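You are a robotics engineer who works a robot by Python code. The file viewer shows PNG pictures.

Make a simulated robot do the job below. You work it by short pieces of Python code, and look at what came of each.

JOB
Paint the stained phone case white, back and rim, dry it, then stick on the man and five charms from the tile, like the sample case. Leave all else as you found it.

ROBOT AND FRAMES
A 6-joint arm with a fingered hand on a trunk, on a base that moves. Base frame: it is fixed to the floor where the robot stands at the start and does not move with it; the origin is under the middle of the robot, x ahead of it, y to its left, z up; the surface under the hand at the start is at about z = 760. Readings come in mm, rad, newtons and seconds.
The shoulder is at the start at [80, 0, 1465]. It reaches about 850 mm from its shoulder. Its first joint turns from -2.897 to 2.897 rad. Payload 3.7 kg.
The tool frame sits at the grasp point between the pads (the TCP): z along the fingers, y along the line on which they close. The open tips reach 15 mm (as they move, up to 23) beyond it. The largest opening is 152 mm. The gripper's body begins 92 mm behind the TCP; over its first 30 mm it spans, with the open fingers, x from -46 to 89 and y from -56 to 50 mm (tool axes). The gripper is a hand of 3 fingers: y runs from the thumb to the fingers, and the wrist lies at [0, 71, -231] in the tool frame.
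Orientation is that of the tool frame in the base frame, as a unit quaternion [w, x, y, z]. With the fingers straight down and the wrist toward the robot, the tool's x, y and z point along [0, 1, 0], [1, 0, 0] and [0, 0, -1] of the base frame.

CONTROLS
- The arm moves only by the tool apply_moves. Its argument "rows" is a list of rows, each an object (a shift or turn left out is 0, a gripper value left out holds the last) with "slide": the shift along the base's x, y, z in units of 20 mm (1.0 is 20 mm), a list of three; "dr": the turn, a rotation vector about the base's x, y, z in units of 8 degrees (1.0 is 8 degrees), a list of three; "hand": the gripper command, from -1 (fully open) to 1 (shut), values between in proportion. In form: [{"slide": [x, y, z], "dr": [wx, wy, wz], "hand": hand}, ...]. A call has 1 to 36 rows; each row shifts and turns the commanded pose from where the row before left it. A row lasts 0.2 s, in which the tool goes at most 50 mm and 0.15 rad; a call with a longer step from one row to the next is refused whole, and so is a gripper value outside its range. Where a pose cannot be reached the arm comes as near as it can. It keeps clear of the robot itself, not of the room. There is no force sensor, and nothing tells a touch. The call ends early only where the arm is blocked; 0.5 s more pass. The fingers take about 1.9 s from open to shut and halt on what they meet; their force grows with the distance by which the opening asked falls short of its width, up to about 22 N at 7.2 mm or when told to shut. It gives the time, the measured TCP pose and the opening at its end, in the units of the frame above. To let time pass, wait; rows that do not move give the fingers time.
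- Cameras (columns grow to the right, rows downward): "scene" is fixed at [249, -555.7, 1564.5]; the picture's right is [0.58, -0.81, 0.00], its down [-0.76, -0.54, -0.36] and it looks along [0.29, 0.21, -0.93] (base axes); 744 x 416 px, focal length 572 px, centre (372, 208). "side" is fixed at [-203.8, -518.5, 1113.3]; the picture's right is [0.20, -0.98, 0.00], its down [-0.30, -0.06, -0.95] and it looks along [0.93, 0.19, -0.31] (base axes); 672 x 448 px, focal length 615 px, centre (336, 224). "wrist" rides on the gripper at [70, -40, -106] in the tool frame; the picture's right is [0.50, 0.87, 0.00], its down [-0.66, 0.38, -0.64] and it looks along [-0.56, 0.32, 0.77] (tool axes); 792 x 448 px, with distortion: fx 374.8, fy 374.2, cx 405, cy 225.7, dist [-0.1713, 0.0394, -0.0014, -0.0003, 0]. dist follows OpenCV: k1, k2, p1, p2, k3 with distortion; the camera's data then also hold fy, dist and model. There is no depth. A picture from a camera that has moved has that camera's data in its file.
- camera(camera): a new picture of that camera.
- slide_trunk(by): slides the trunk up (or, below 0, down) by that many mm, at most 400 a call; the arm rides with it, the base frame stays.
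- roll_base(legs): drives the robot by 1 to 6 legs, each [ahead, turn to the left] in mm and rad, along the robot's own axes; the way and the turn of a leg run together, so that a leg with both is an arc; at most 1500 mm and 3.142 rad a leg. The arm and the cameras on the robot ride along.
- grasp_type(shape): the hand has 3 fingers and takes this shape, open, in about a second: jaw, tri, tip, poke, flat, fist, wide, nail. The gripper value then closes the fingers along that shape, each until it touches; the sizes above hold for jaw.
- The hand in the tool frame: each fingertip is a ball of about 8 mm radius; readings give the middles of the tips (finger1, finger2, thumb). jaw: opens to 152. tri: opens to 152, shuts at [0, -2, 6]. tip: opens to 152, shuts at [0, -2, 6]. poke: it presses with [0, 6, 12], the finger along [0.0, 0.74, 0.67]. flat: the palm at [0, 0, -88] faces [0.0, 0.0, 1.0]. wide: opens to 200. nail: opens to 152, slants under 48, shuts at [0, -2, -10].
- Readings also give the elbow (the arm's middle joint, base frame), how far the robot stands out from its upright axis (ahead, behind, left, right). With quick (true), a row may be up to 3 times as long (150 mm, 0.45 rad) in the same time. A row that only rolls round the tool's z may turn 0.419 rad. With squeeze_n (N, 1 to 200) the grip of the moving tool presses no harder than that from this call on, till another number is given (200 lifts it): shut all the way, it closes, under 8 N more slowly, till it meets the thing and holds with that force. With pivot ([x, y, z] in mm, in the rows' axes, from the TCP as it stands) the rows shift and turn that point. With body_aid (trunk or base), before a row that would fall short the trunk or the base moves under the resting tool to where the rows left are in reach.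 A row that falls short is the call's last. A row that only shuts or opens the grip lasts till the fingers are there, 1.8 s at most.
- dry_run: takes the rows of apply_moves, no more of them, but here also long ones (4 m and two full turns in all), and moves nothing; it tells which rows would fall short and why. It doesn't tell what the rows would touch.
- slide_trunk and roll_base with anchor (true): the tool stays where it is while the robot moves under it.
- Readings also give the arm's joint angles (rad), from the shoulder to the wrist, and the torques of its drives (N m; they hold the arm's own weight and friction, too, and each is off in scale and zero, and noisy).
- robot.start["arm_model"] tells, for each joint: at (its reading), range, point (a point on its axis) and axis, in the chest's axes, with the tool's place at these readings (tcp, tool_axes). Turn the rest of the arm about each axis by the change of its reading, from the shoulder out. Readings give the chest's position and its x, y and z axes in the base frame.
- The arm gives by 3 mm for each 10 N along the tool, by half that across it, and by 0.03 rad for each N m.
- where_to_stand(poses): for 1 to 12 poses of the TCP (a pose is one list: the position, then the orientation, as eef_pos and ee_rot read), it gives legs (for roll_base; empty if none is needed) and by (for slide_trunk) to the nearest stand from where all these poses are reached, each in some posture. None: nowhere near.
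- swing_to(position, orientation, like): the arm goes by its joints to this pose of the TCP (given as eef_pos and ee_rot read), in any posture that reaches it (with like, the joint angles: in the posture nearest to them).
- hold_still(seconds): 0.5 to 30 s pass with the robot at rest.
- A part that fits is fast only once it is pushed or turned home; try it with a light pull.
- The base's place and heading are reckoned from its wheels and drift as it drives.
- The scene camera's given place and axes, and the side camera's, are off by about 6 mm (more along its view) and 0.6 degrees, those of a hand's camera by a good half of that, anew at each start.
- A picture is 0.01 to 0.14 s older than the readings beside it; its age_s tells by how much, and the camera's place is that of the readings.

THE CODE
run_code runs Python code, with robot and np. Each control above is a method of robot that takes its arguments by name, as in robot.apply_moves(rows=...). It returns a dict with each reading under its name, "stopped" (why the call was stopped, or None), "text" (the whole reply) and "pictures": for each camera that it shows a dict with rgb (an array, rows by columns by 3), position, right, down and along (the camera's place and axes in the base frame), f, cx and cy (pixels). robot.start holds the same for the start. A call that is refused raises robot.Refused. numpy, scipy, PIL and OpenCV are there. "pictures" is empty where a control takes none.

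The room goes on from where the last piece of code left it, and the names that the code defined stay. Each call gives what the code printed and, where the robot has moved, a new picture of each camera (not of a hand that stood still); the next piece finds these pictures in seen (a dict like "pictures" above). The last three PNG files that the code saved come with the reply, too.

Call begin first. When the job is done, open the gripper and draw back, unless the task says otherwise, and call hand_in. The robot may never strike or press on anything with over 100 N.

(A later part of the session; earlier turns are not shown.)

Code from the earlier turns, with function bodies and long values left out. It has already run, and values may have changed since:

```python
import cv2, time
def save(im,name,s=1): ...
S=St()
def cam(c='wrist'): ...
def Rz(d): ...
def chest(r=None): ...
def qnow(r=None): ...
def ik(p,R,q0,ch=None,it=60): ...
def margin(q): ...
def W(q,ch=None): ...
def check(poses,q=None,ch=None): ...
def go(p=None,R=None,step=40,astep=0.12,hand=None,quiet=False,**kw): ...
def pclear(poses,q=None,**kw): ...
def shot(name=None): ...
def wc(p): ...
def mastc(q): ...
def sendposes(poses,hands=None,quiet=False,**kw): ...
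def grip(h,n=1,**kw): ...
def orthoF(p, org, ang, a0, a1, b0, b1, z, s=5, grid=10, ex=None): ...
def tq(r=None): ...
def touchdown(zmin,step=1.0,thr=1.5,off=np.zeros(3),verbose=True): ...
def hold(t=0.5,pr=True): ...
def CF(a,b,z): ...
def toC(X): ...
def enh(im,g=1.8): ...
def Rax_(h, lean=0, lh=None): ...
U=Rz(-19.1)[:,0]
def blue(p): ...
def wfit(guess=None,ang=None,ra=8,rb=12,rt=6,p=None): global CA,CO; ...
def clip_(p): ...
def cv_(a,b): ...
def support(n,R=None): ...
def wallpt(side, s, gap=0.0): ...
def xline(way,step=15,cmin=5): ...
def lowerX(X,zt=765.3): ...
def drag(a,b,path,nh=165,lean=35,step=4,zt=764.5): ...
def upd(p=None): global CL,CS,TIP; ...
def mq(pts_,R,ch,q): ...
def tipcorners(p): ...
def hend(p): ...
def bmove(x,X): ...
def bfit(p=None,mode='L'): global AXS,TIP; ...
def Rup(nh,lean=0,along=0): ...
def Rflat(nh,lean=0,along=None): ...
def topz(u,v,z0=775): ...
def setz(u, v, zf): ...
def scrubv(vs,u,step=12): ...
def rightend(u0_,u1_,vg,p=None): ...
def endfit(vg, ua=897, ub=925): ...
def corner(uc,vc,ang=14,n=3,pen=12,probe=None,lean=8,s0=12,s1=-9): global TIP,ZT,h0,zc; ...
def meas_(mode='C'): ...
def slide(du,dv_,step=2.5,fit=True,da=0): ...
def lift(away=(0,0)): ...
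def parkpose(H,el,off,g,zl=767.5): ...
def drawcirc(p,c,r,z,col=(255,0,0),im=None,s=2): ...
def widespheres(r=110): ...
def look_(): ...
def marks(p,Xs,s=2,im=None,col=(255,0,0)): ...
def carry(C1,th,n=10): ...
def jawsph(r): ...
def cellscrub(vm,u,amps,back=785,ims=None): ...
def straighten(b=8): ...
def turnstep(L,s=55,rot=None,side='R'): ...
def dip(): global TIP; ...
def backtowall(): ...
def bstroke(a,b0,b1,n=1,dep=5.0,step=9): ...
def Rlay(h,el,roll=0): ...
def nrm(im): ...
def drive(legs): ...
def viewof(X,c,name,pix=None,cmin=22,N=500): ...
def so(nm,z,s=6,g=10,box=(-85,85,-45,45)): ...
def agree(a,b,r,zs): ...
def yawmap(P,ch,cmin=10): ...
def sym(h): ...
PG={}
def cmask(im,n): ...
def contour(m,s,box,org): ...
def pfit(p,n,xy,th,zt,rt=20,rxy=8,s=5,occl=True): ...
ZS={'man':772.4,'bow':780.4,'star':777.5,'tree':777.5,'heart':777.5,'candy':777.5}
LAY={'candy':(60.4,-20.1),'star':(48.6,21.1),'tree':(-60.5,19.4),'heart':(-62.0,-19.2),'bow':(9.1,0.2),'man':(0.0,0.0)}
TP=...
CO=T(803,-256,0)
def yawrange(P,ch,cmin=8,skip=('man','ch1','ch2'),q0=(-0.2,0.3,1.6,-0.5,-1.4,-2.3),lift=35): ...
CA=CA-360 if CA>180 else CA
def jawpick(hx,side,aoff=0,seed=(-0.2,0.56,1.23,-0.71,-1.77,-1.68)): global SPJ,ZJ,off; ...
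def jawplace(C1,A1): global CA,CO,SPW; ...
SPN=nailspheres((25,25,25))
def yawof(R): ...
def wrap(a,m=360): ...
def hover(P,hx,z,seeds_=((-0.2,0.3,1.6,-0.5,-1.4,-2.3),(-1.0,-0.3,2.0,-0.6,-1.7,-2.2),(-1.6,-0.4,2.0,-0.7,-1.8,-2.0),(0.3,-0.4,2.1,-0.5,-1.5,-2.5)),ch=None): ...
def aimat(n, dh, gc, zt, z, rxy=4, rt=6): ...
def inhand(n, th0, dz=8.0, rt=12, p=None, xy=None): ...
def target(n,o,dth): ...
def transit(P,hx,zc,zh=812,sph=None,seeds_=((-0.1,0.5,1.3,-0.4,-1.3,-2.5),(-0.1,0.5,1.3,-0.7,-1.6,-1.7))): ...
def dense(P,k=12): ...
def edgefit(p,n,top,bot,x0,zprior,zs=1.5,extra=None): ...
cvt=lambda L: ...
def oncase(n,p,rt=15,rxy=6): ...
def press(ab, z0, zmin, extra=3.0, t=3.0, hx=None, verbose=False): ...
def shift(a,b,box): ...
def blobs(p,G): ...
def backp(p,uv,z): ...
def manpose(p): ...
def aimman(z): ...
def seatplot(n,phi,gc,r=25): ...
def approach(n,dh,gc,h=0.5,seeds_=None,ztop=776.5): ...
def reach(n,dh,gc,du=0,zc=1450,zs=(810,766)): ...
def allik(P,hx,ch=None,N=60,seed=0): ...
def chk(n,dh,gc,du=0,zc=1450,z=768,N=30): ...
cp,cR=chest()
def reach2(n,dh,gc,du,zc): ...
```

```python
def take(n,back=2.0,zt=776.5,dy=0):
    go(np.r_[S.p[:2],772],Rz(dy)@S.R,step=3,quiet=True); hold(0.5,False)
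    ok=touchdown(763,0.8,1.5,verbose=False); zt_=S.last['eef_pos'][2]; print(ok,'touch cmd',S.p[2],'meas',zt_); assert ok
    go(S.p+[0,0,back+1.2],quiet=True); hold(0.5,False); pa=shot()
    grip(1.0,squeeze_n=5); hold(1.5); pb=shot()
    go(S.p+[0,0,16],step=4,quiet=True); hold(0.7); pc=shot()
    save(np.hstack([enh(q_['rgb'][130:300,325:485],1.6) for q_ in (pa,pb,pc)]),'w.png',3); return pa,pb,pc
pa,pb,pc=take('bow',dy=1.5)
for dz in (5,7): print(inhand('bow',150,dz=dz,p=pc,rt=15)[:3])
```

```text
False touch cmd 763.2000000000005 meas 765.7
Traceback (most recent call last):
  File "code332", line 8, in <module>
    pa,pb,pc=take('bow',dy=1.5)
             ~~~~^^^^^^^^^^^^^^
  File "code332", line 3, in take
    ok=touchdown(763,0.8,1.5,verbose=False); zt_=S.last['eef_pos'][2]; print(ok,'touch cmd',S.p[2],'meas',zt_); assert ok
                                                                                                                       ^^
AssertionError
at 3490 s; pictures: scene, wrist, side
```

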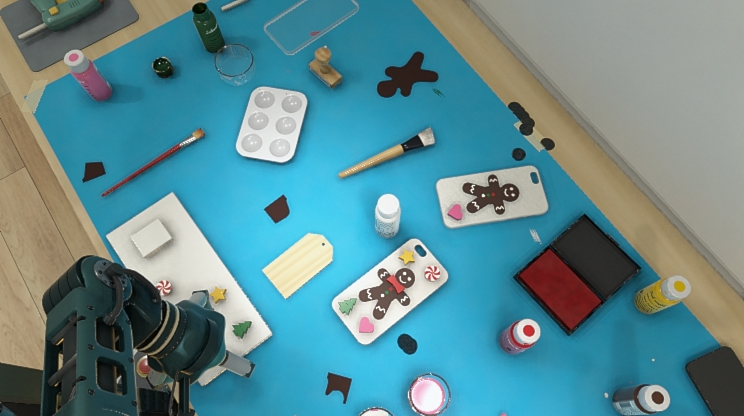

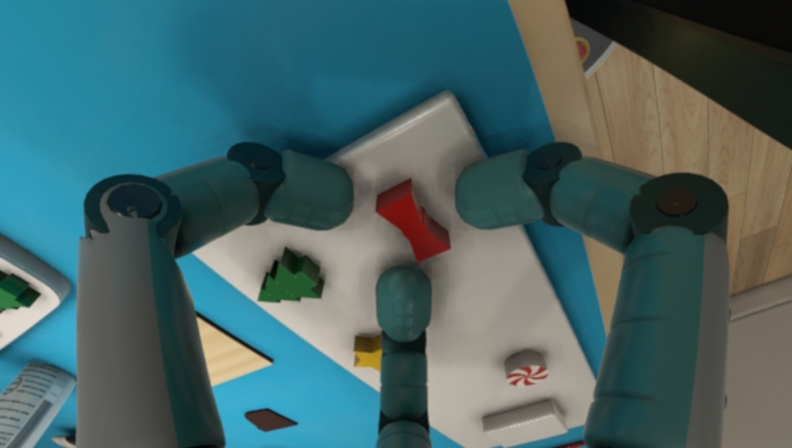

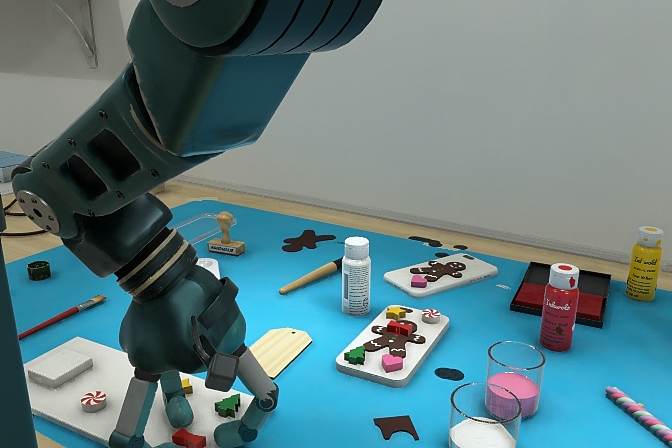

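```python
for z in (769,767,765.5,764,762.5):
    go(np.r_[S.p[:2],z],quiet=True); hold(0.5,False); p=shot()
    x,iou,v=pfit(wc(p),'bow',np.array(TP['bow'][:2]),TP['bow'][2],776.5,rt=3,rxy=4)
    print(z,S.last['eef_pos'],W(qnow())[0].round(1),tq(),blobs(p,[(528,376,14,9,'r')]).round(2))
```

```text
769 [191.0, -318.1, 772.1] [ 189.8 -318.6  772. ] [ 0.54 -2.76  3.56 -0.4  -0.4  -0.07] [[525.89 369.87]]
767 [190.1, -317.1, 770.0] [ 189.9 -318.4  770.1] [ 0.55 -2.64  3.63 -0.41 -0.41 -0.06] [[525.15 371.59]]
765.5 [189.5, -316.9, 767.9] [ 189.9 -318.7  767.9] [ 0.46 -2.72  3.69 -0.4  -0.41 -0.06] [[527.21 373.71]]
764 [191.4, -315.7, 765.4] [ 189.9 -318.1  766.5] [ 0.52 -2.23  3.51 -0.41 -0.17  0.02] [[527.44 374.45]]
762.5 [188.8, -316.7, 766.6] [ 189.7 -318.7  766. ] [ 0.5  -3.06  2.59 -0.07 -0.22 -0.12] [[525.31 375.55]]
at 3496 s; pictures: scene, wrist, side
```

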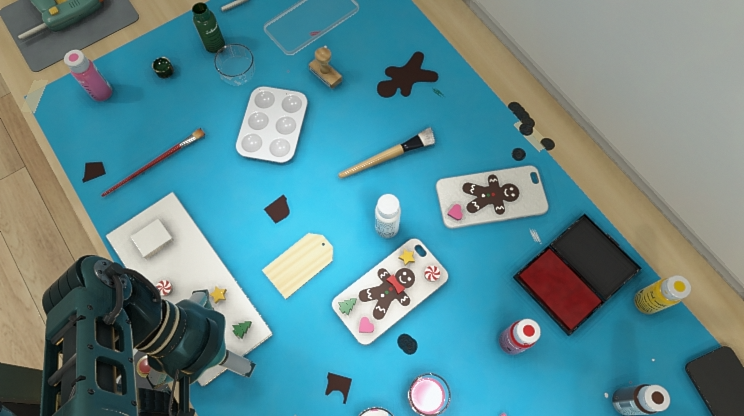

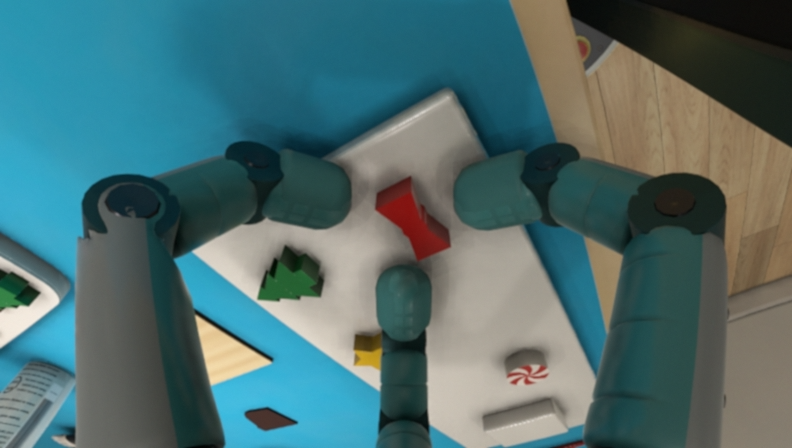

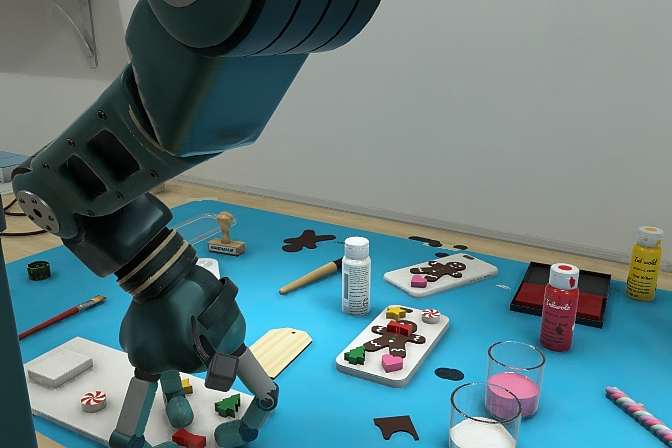

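```python
def close_lift():
    hold(0.5,False); pa=shot()
    grip(1.0,squeeze_n=5); hold(1.5); pb=shot()
    go(S.p+[0,0,16],step=4,quiet=True); hold(0.7); pc=shot()
    save(np.hstack([enh(q_['rgb'][130:300,325:485],1.6) for q_ in (pa,pb,pc)]),'w.png',3); return pa,pb,pc
go(np.r_[S.p[:2],765.6],quiet=True)
pa,pb,pc=close_lift()
for dz in (5,7): print(inhand('bow',150,dz=dz,p=pc,rt=15)[:3])
```

```text
1.0 gap 17.8 [[14.2, 8.2, -11.1], [-14.1, 7.8, -10.6], [0.1, -17.2, -10.8]] [191.3, -317.1, 766.4]
hold 3500.0 17.7 [[14.2, 8.2, -11.1], [-14.3, 8.0, -10.5], [0.0, -16.4, -10.5]] [191.4, -317.0, 766.5] [0.49, -2.62, -0.03, 3.55, -0.4, -0.41, -0.07]
hold 3501.8 17.7 [[14.2, 8.2, -11.1], [-14.3, 8.0, -10.5], [0.0, -16.4, -10.5]] [189.8, -317.4, 784.6] [0.47, -2.53, -0.11, 3.67, -0.4, -0.39, -0.06]
(array([ 1.45,  3.47, -5.02]), np.float64(151.7679417827194), 0.83)
(array([ 2.82,  2.65, -7.02]), np.float64(150.2650257310798), 0.83)
at 3502 s; pictures: scene, wrist, side, w.png
```

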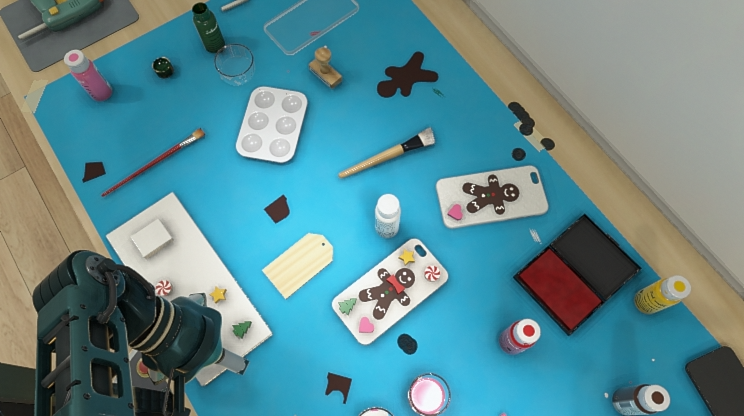

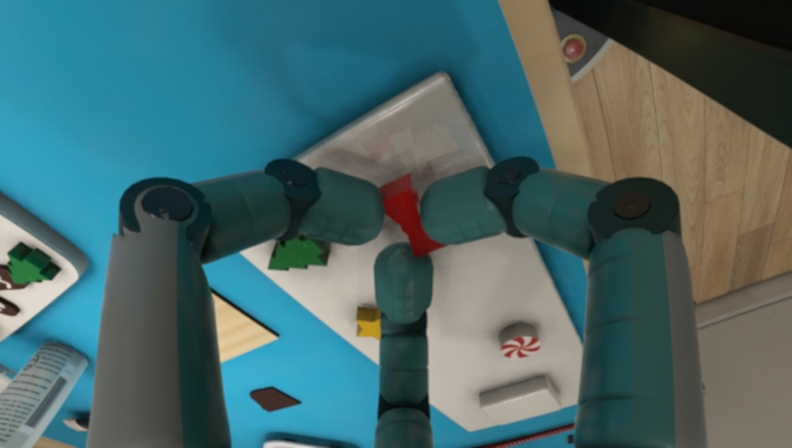

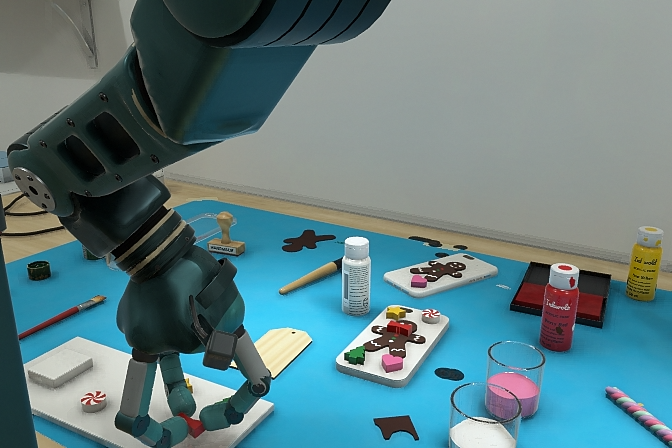

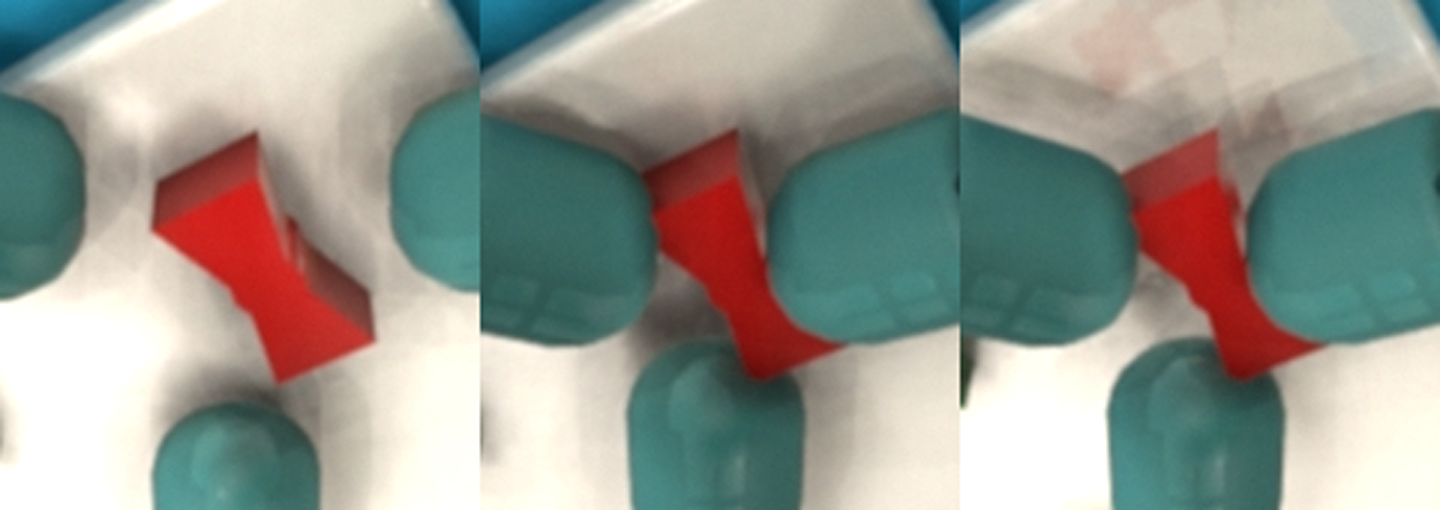

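```python
n='bow'; o=np.array([3.8,2.1,-8.4]); dth=150.3
go(S.p+[0,0,30],step=10,quiet=True)
P,hx=target(n,o,dth); print(P,hx)
transit(P,hx,1255,zh=806); hold(0.5)
p=shot(); wfit(p=p,ra=8,rb=8,rt=4); c,r,v=oncase('man',p,rt=4); print(inhand(n,dth,dz=8.4,p=p,rt=9)[:3])
save(enh(p['rgb'][130:300,325:485],1.6),'w.png',3)
```

```text
[ 620.42 -522.2     0.  ] 164.27109703212602
place posture [-0.03  0.75  0.84 -0.7  -1.57 -1.6 ] [-0.03  0.74  1.   -0.7  -1.69 -1.7 ] (42.7, 'ink1', 20)
trunk [67.7, -274.0, 1255.0] [620.3, -524.0, 809.9] None
hold 3510.9 17.8 [[14.2, 8.2, -11.1], [-14.3, 8.0, -10.5], [0.0, -16.4, -10.5]] [620.2, -523.6, 808.2] [0.52, 15.71, -0.08, 4.87, -0.64, 0.11, -0.06]
case uv [ 744.62 -286.14] -45.8
man at [0.4 1.3] want (0.0, 0.0) rot -0.6 0.69
(array([ 4.4 ,  1.96, -8.41]), np.float64(150.95336371527782), 0.81)
at 3511 s; pictures: scene, wrist, side, w.png
```

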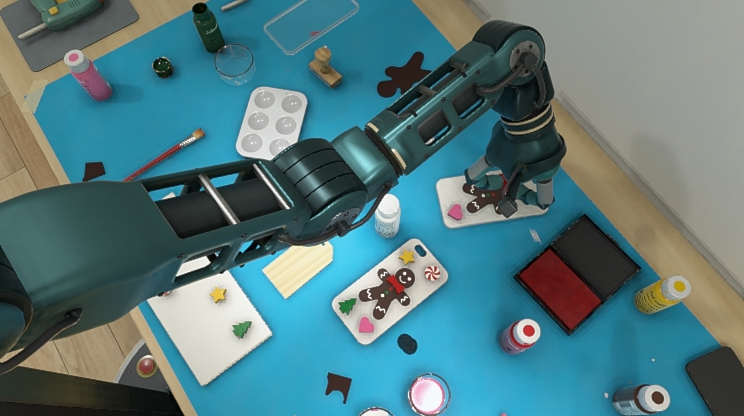

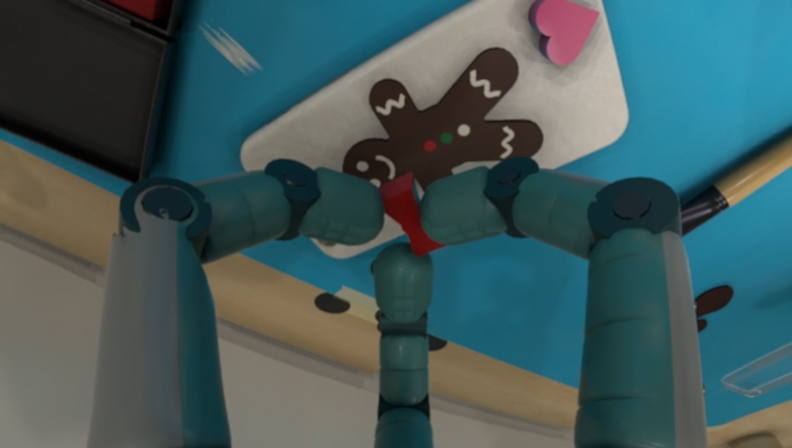

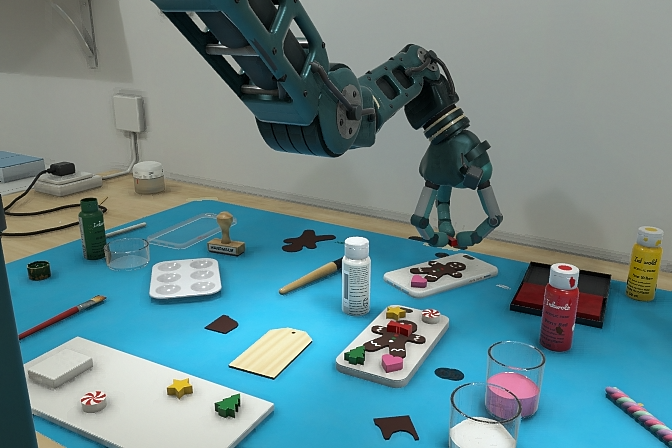

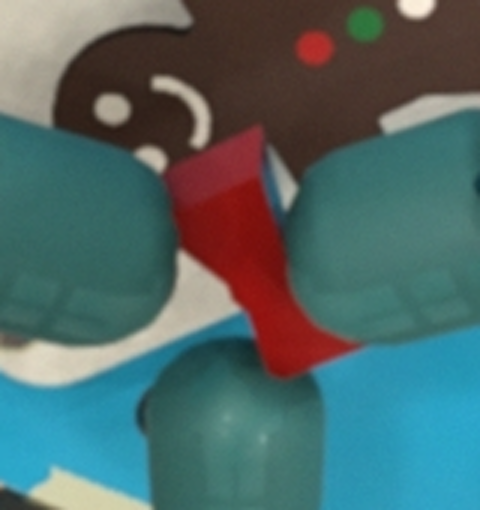

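```python
def aimplace(z,lim=6):
    p=shot(); wfit(p=p,ra=4,rb=4,rt=3); P,hx=target(n,o,dth); e=(P-p['Tp'])[:2]; dy=wrap(hx-yawof(p['TR'])); print('err',e,round(dy,1),'z',p['Tp'][2].round(1))
    assert np.abs(e).max()<lim and abs(dy)<6
    go(np.r_[S.p[:2]+e,S.p[2]+(z-p['Tp'][2])],Rz(dy)@S.R,step=5,quiet=True); hold(0.5,False); return p
def showcase(p,z=769.5,name='w.png',box=(-90,90,-50,50),s=5,outl=None):
    im=enh(orthoF(wc(p),CO,CA,*box,z,s,10),1.4)
    if outl is not None:
        for zz,col in ((ZS[outl],(0,255,255)),(ZS[outl]-8,(255,0,255))):
            X=np.array([CF(*(np.array(LAY[outl])+a),zz) for a in PG[outl]]); c=np.array(wc(p)['position']); Y=c+(X-c)*((z-c[2])/(zz-c[2])); Y=np.array([toC(y) for y in Y])
            cv2.polylines(im,[np.round(np.c_[(box[3]-Y[:,1])*s,(box[1]-Y[:,0])*s]*16).astype(np.int32)],True,col,1,cv2.LINE_AA,4)
    save(im,name); return im
o=np.array([4.1,2.0,-8.4]); dth=150.7
aimplace(790); aimplace(778); aimplace(776)
print(touchdown(S.p[2]-9,0.7,1.8),S.p[2])
p=shot(); wfit(p=p,ra=4,rb=4,rt=3); P,hx=target(n,o,dth); print(Rz(CA).T@(p['Tp']-P),wrap(hx-yawof(p['TR'])))
_=showcase(p,772.4,box=(-50,55,-45,45),s=8,outl='bow')
```

```text
case uv [ 744.64 -286.11] -45.8
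err [-0.8   0.14] -0.8 z 809.4
case uv [ 744.9  -285.29] -45.7
err [-0.99 -0.  ] 0.2 z 790.0
case uv [ 743.83 -286.05] -45.8
err [ 0.83 -0.02] 0.2 z 777.7
z 776.1 meas 773.7 fk 774.7 F 0.35 [ 0.1  16.27  4.55 -0.64 -0.04 -0.03]
z 775.4 meas 773.7 fk 774.2 F -0.14 [ 0.7  16.52  4.67 -0.63  0.15 -0.04]
z 774.7 meas 772.0 fk 773.9 F -0.35 [ 0.38 16.49  4.89 -0.63  0.11 -0.04]
z 774.0 meas 772.5 fk 772.1 F -0.18 [ 0.56 16.48  4.79 -0.64  0.11 -0.03]
z 773.3 meas 772.6 fk 772.6 F 0.11 [ 0.49 16.02  4.97 -0.63  0.05 -0.07]
z 772.6 meas 771.7 fk 771.8 F 0.12 [ 0.51 16.39  4.8  -0.62  0.1  -0.03]
z 771.9 meas 771.4 fk 770.7 F 1.98 [ 0.02 14.75  4.67 -0.48 -0.17 -0.12]
True 771.9365261999998
case uv [ 743.29 -286.06] -45.5
[  0.08   1.34 769.44] -0.08749751417542484
at 3518 s; pictures: scene, wrist, side, w.png
```

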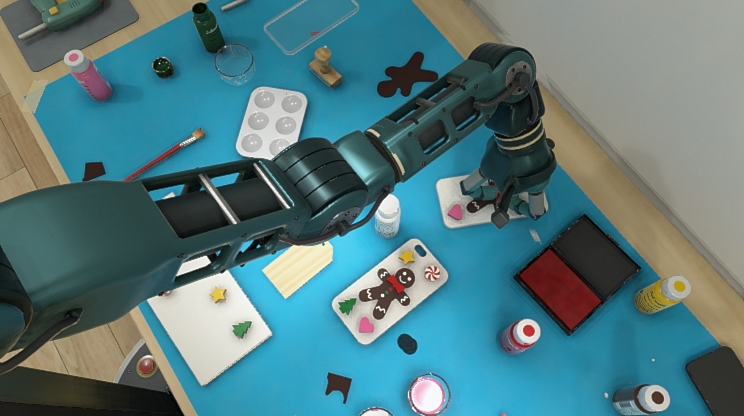

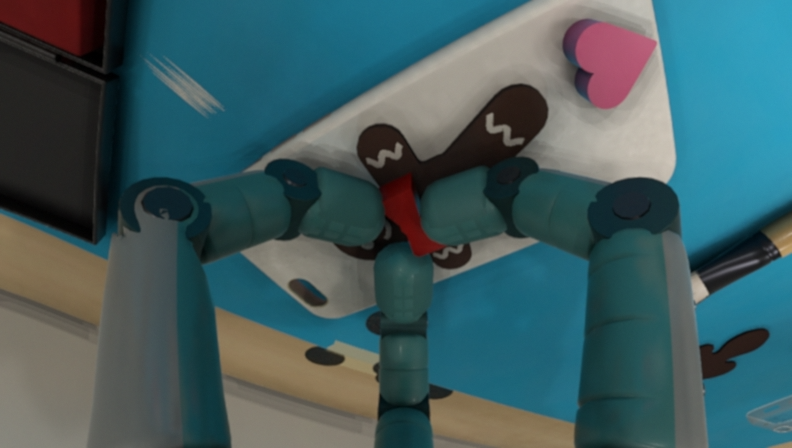

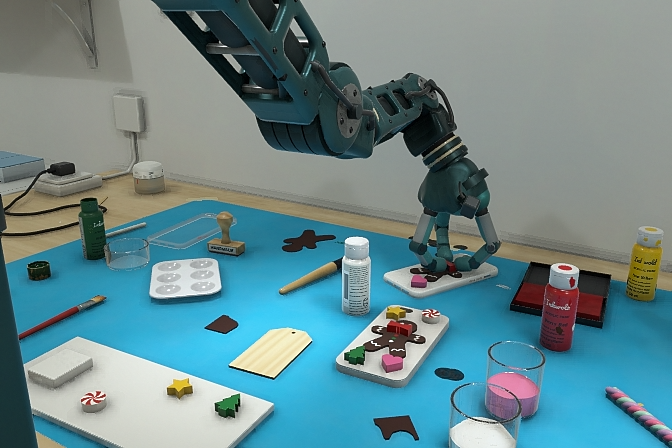

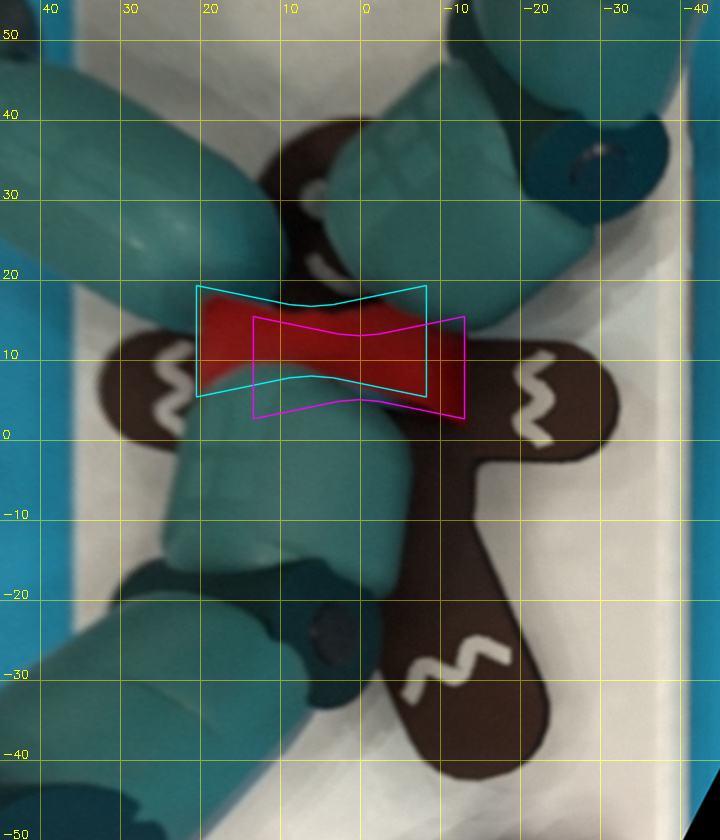

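```python
def release(h=0.6,extra=2.0):
    go(S.p-[0,0,extra],step=1,quiet=True); hold(2.5,False)
    go(S.p+[0,0,extra+1.4],step=1,quiet=True); hold(0.5,False)
    grip(h,n=2); hold(0.5,False)
    go(S.p+[0,0,14],step=4,quiet=True); go(S.p+[0,0,8],step=8,quiet=True); grip(0.42); hold(0.5,False)
    p=shot(); wfit(p=p,ra=5,rb=5,rt=3); return p
p=release(0.55); c,r,v=oncase('bow',p,rt=9); save(v,'w2.png',1.5)
grip(1.0); hold(0.5,False)
pp=press(tuple(c),787,774,extra=4.0,t=3.0)
grip(0.42); hold(0.5,False); p=shot(); wfit(p=p,ra=4,rb=4,rt=3); c,r,v=oncase('bow',p,rt=9); oncase('man',p,rt=4); oncase('heart',p,rt=9)
_=showcase(p,772.4,outl='bow')
```

```text
0.55 gap 33.5 [[22.3, 12.8, -9.6], [-22.6, 13.6, -9.6], [-0.5, -24.2, -10.6]] [619.2, -524.8, 772.2]
0.42 gap 45.8 [[26.2, 15.6, -9.4], [-26.5, 15.4, -9.7], [0.5, -30.6, -9.7]] [619.5, -524.1, 792.9]
case uv [ 743.65 -287.62] -46.1
bow at [ 8.6 -0. ] want (9.1, 0.2) rot 1.4 0.83
1.0 gap 0.0 [[5.2, 4.0, -8.5], [-7.2, 4.3, -8.1], [0.3, -7.6, -9.2]] [619.5, -524.1, 792.9]
err [ 0.83 -1.45]
touch at 780.8 cmd 776.6 F 6.9
0.42 gap 42.6 [[25.9, 14.4, -9.8], [-26.2, 14.5, -10.0], [-0.2, -31.0, -8.5]] [614.4, -522.3, 794.3]
case uv [ 743.94 -287.05] -46.0
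bow at [8.7 0.1] want (9.1, 0.2) rot 2.2 0.84
man at [0.9 0.8] want (0.0, 0.0) rot -2.2 0.76
heart at [-63.7 -19. ] want (-62.0, -19.2) rot 1.2 0.85
at 3544 s; pictures: scene, wrist, side, w2.png, w.png
```

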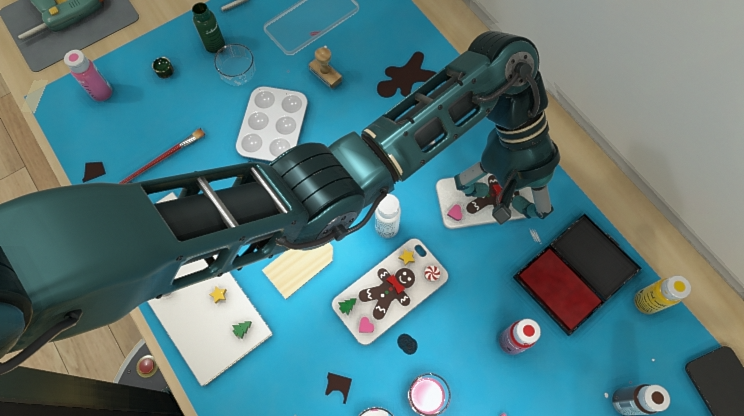

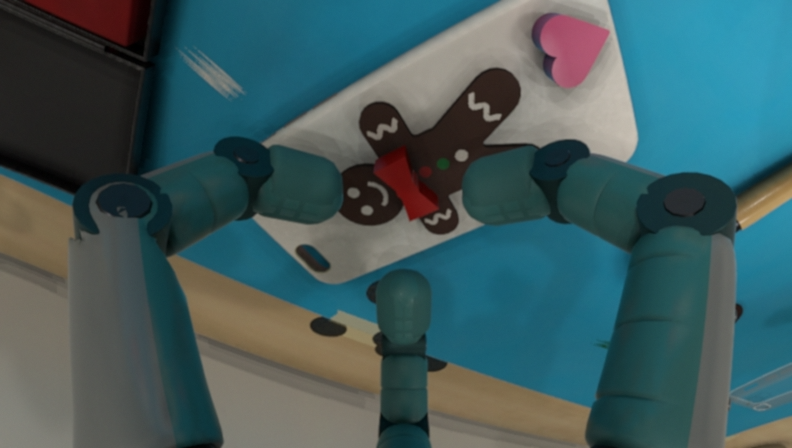

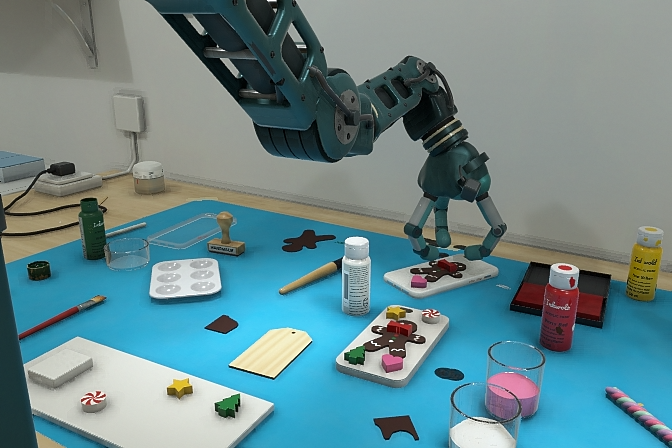

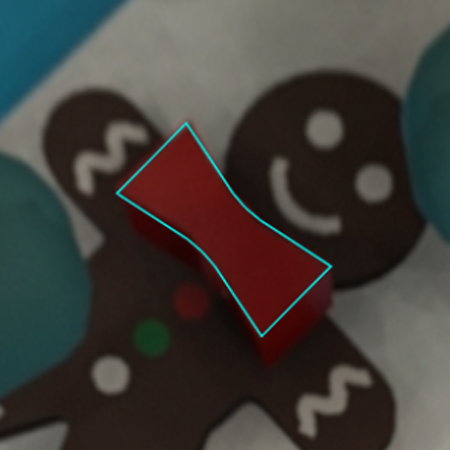

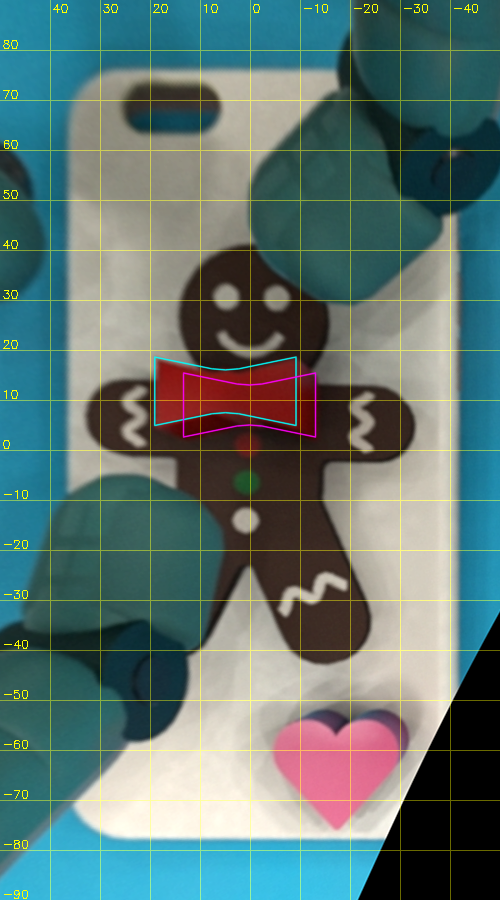

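```python
def meas_all(names,p=None,pr=True):
    p=shot() if p is None else p; wfit(p=p,ra=5,rb=5,rt=4)
    return {k:oncase(k,p,rt=6)[:2] for k in names},p
grip(0.5); P,hx=target('bow',o,dth); go(np.r_[P[:2],786],Rax_(hx),step=6,quiet=True); hold(0.5,False)
aimplace(773.5); p1=shot(); print(p1['Tp'])
grip(1.0,squeeze_n=5); hold(1.0); p1=shot(); wfit(p=p1); CA0=CA
Cb=CF(*LAY['bow'],0); R8=Rz(8); newP=np.r_[(Cb+R8@(np.r_[S.p[:2],0]-Cb))[:2],S.p[2]]
go(newP,R8@S.R,astep=0.025,quiet=True); hold(0.7,False); p2=shot(); wfit(ang=CA+4,rt=8,ra=6,rb=6,p=p2); print('case turned',CA-CA0)
save(enh(np.vstack([p1['rgb'],p2['rgb']]),1.5),'w.png',1.2)
```

```text
0.5 gap 36.5 [[21.9, 12.7, -10.1], [-22.0, 12.9, -10.2], [0.3, -27.0, -10.5]] [614.4, -522.4, 794.3]
case uv [ 744.39 -285.47] -46.1
err [ 0.01 -0.7 ] -0.3 z 785.6
[ 618.77 -523.17  772.23]
1.0 gap 14.5 [[14.6, 8.4, -9.1], [-13.1, 7.9, -10.3], [0.3, -14.9, -11.4]] [618.1, -522.6, 772.7]
hold 3550.1 14.7 [[14.6, 8.4, -9.1], [-13.1, 7.9, -10.3], [0.3, -14.9, -11.4]] [618.0, -522.6, 772.8] [0.52, 16.24, -0.04, 4.84, -0.65, 0.09, -0.05]
case uv [ 742.75 -287.21] -48.6
case uv [ 744.2 -286.5] -47.6
case turned 0.9739096818387196
at 3552 s; pictures: scene, wrist, side, w.png
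```

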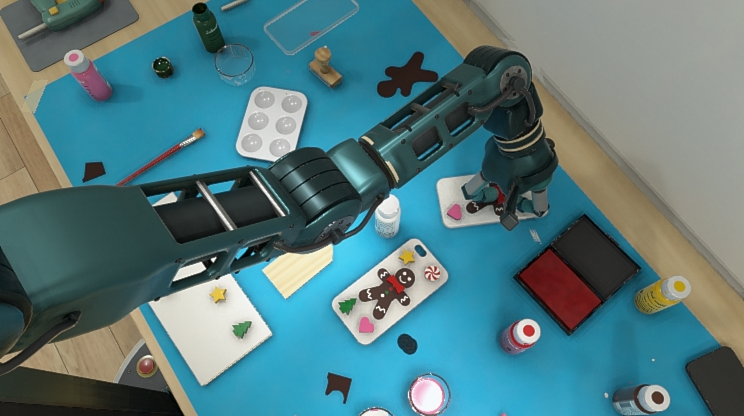

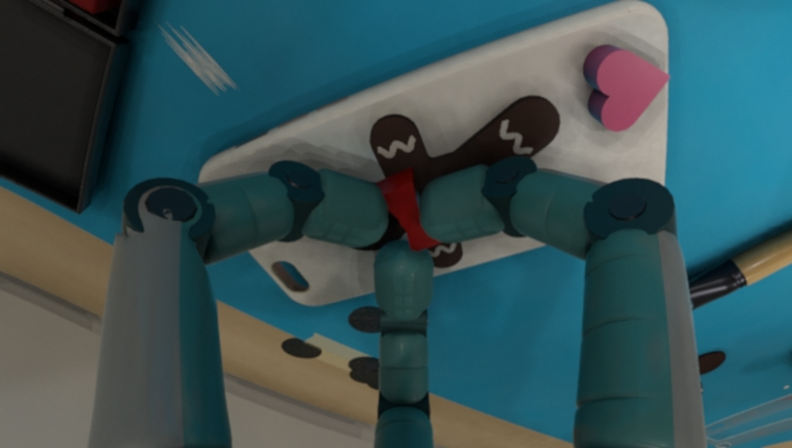

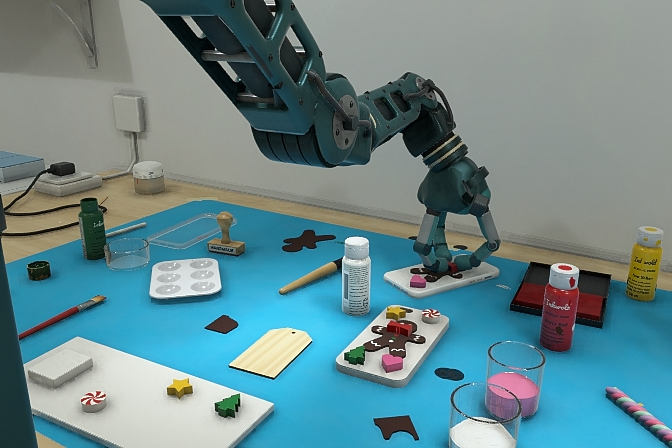

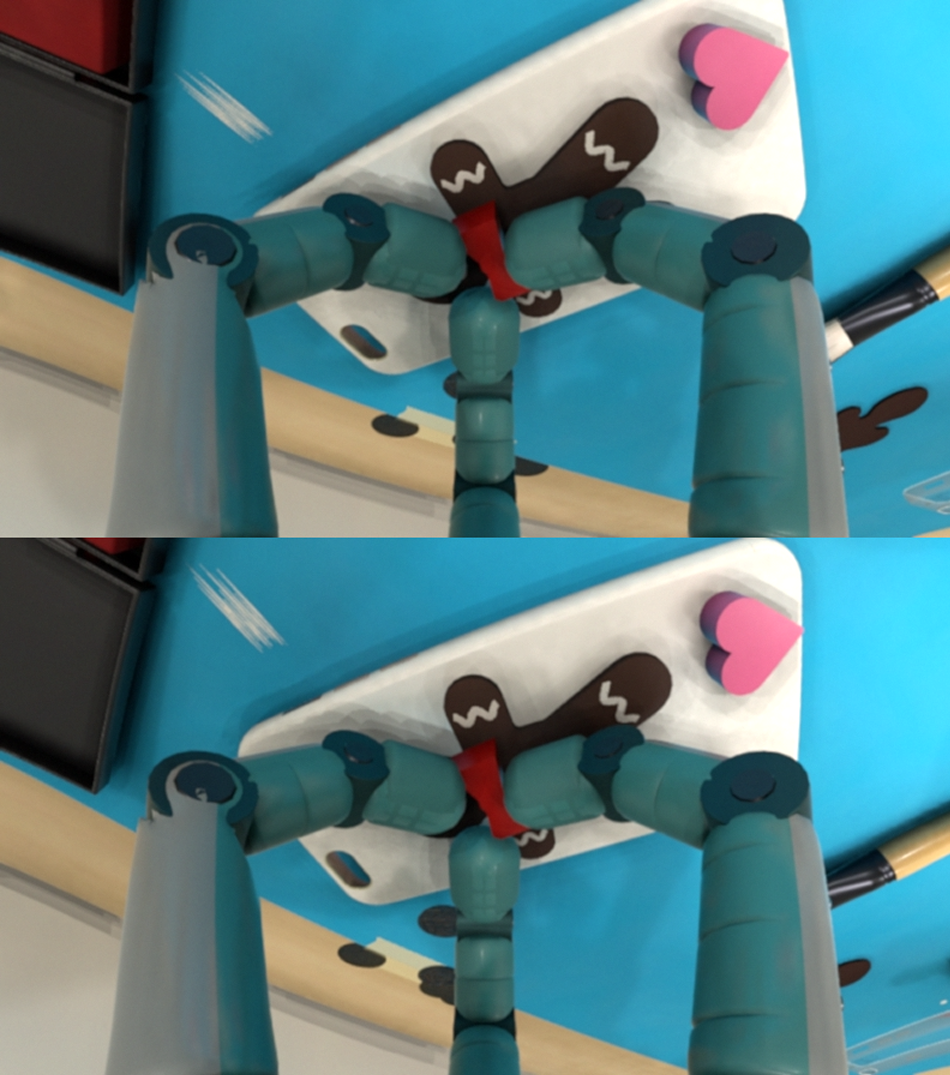

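```python
R7=Rz(-7.5); newP=np.r_[(Cb+R7@(np.r_[S.p[:2],0]-Cb))[:2],S.p[2]]
go(newP,R7@S.R,astep=0.025,quiet=True); hold(0.7,False); p3=shot(); wfit(p=p3); s3=cam('side'); T3=tq()
go(S.p+[0,0,6],step=1.5,quiet=True); hold(0.7); p4=shot(); s4=cam('side')
save(enh(np.vstack([p3['rgb'],p4['rgb']]),1.5),'w.png',1.2)
save(np.vstack([s_['rgb'][225:305,370:510] for s_ in (s3,s4)]),'w2.png',6)
```

```text
case uv [ 742.52 -286.22] -54.2
hold 3556.2 15.1 [[13.0, 8.6, -9.6], [-13.1, 7.9, -10.3], [0.3, -14.9, -11.4]] [619.1, -524.4, 777.7] [0.47, 16.48, -0.05, 4.97, -0.66, 0.05, -0.07]
at 3556 s; pictures: scene, wrist, side, w.png, w2.png
```

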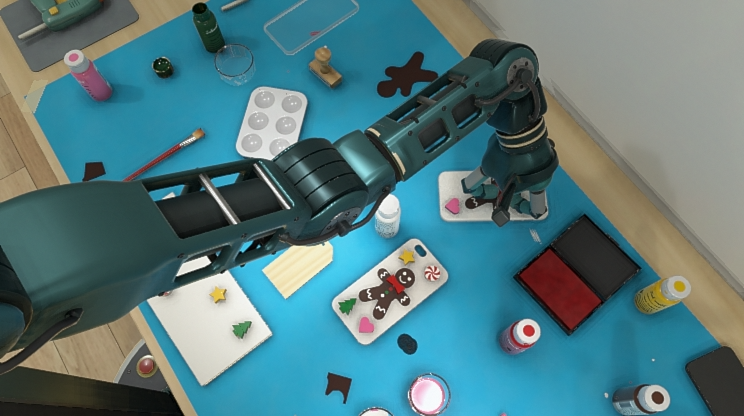

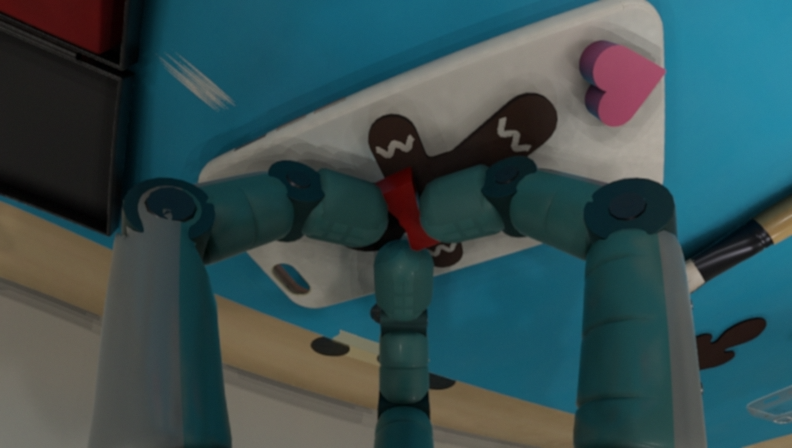

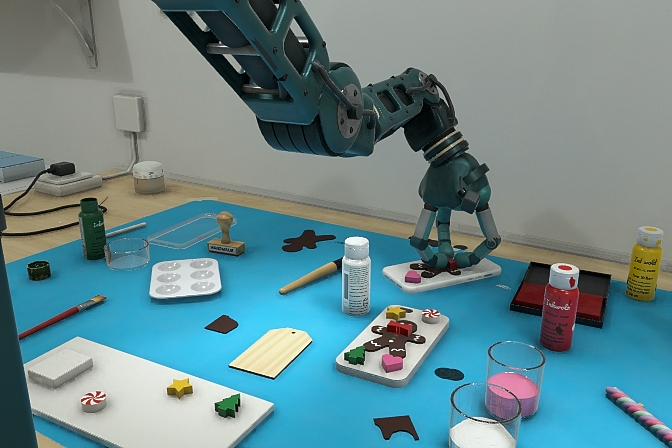

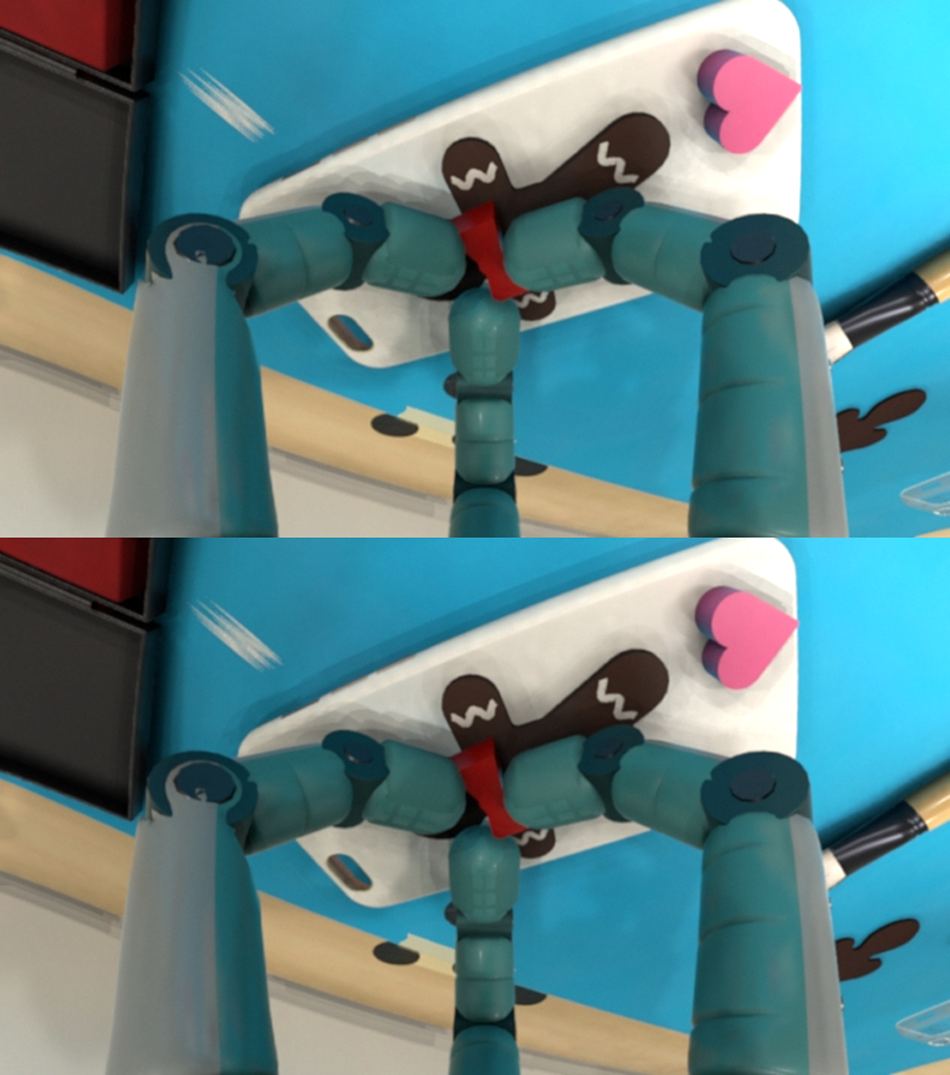

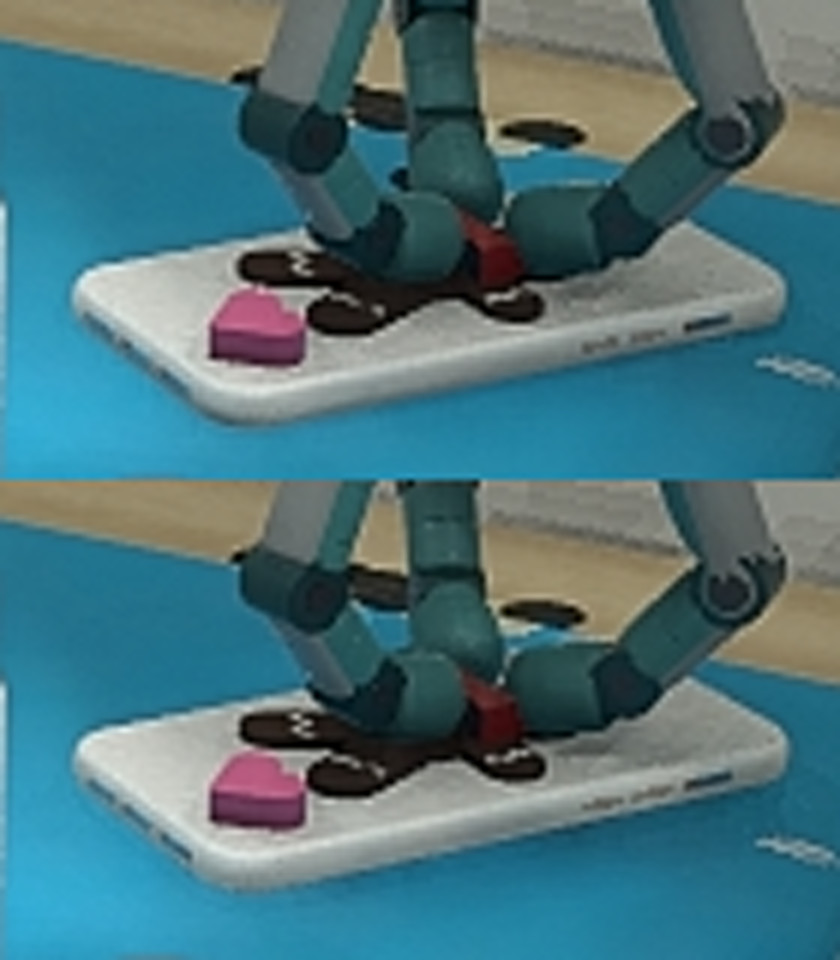

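```python
HOME=np.array([609.3,-507.6,0]); dA=-17-CA; Ph=np.r_[p3['Tp'][:2],0]; offc=CO-Ph
print(dA,offc)
ps=[]; P0=S.p.copy(); R0=S.R.copy(); Pend=HOME-Rz(dA)@offc; dP=Pend-Ph; print(dP)
for s in np.linspace(0,1,17)[1:]: ps.append((P0+dP*s,Rz(dA*s)@R0))
print(check(ps)[0],pclear(ps,sph=SPN,table=False,skip=('case',)))
sendposes(ps,quiet=True); hold(0.7,False)
CO=HOME.copy(); CA=-17.0
print(touchdown(S.p[2]-9,0.7,1.2),S.p[2])
p=shot(); wfit(p=p,ra=8,rb=8,rt=8); print(CO-HOME, 'bow rel',wrap(yawof(p['TR'])+inhand('bow',dth,dz=7,p=p,rt=9)[1]-CA)); _=showcase(p,772.4,box=(-50,55,-45,45),s=8,outl='bow')
```

```text
37.196517205512535 [-9.52 10.1   0.  ]
[ 5.48 13.63  0.  ]
True (48.9, 'ink1', 20)
z 779.2 meas 779.2 fk 779.0 F -0.17 [ 0.53 14.95  5.26 -0.56  0.44 -0.04]
z 778.5 meas 779.0 fk 778.5 F -0.14 [ 0.48 15.14  5.14 -0.57  0.47 -0.02]
z 777.8 meas 775.3 fk 777.2 F 0.10 [ 0.53 14.58  5.32 -0.57  0.43 -0.04]
z 777.1 meas 776.5 fk 777.2 F 0.53 [ 0.29 14.43  5.17 -0.62  0.31 -0.04]
z 776.4 meas 774.4 fk 776.3 F 0.32 [ 0.78 14.57  5.35 -0.47  0.46 -0.06]
z 775.7 meas 774.0 fk 775.2 F -0.04 [ 0.81 14.41  5.65 -0.48  0.42 -0.09]
z 775.0 meas 773.3 fk 773.8 F -0.19 [ 0.54 14.86  5.27 -0.58  0.43 -0.04]
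z 774.3 meas 773.4 fk 773.8 F -0.11 [ 0.51 14.87  5.4  -0.54  0.39 -0.06]
z 773.6 meas 773.3 fk 773.2 F 0.49 [ 0.57 14.75  4.98 -0.59  0.38 -0.05]
z 772.9 meas 773.1 fk 772.6 F 1.34 [ 0.51 14.29  4.51 -0.55  0.46  0.  ]
True 772.8583158599995
case uv [ 742.01 -278.9 ] -17.3
[0.6  1.25 0.  ] bow rel 5.76118523761869
at 3565 s; pictures: scene, wrist, side, w.png
```

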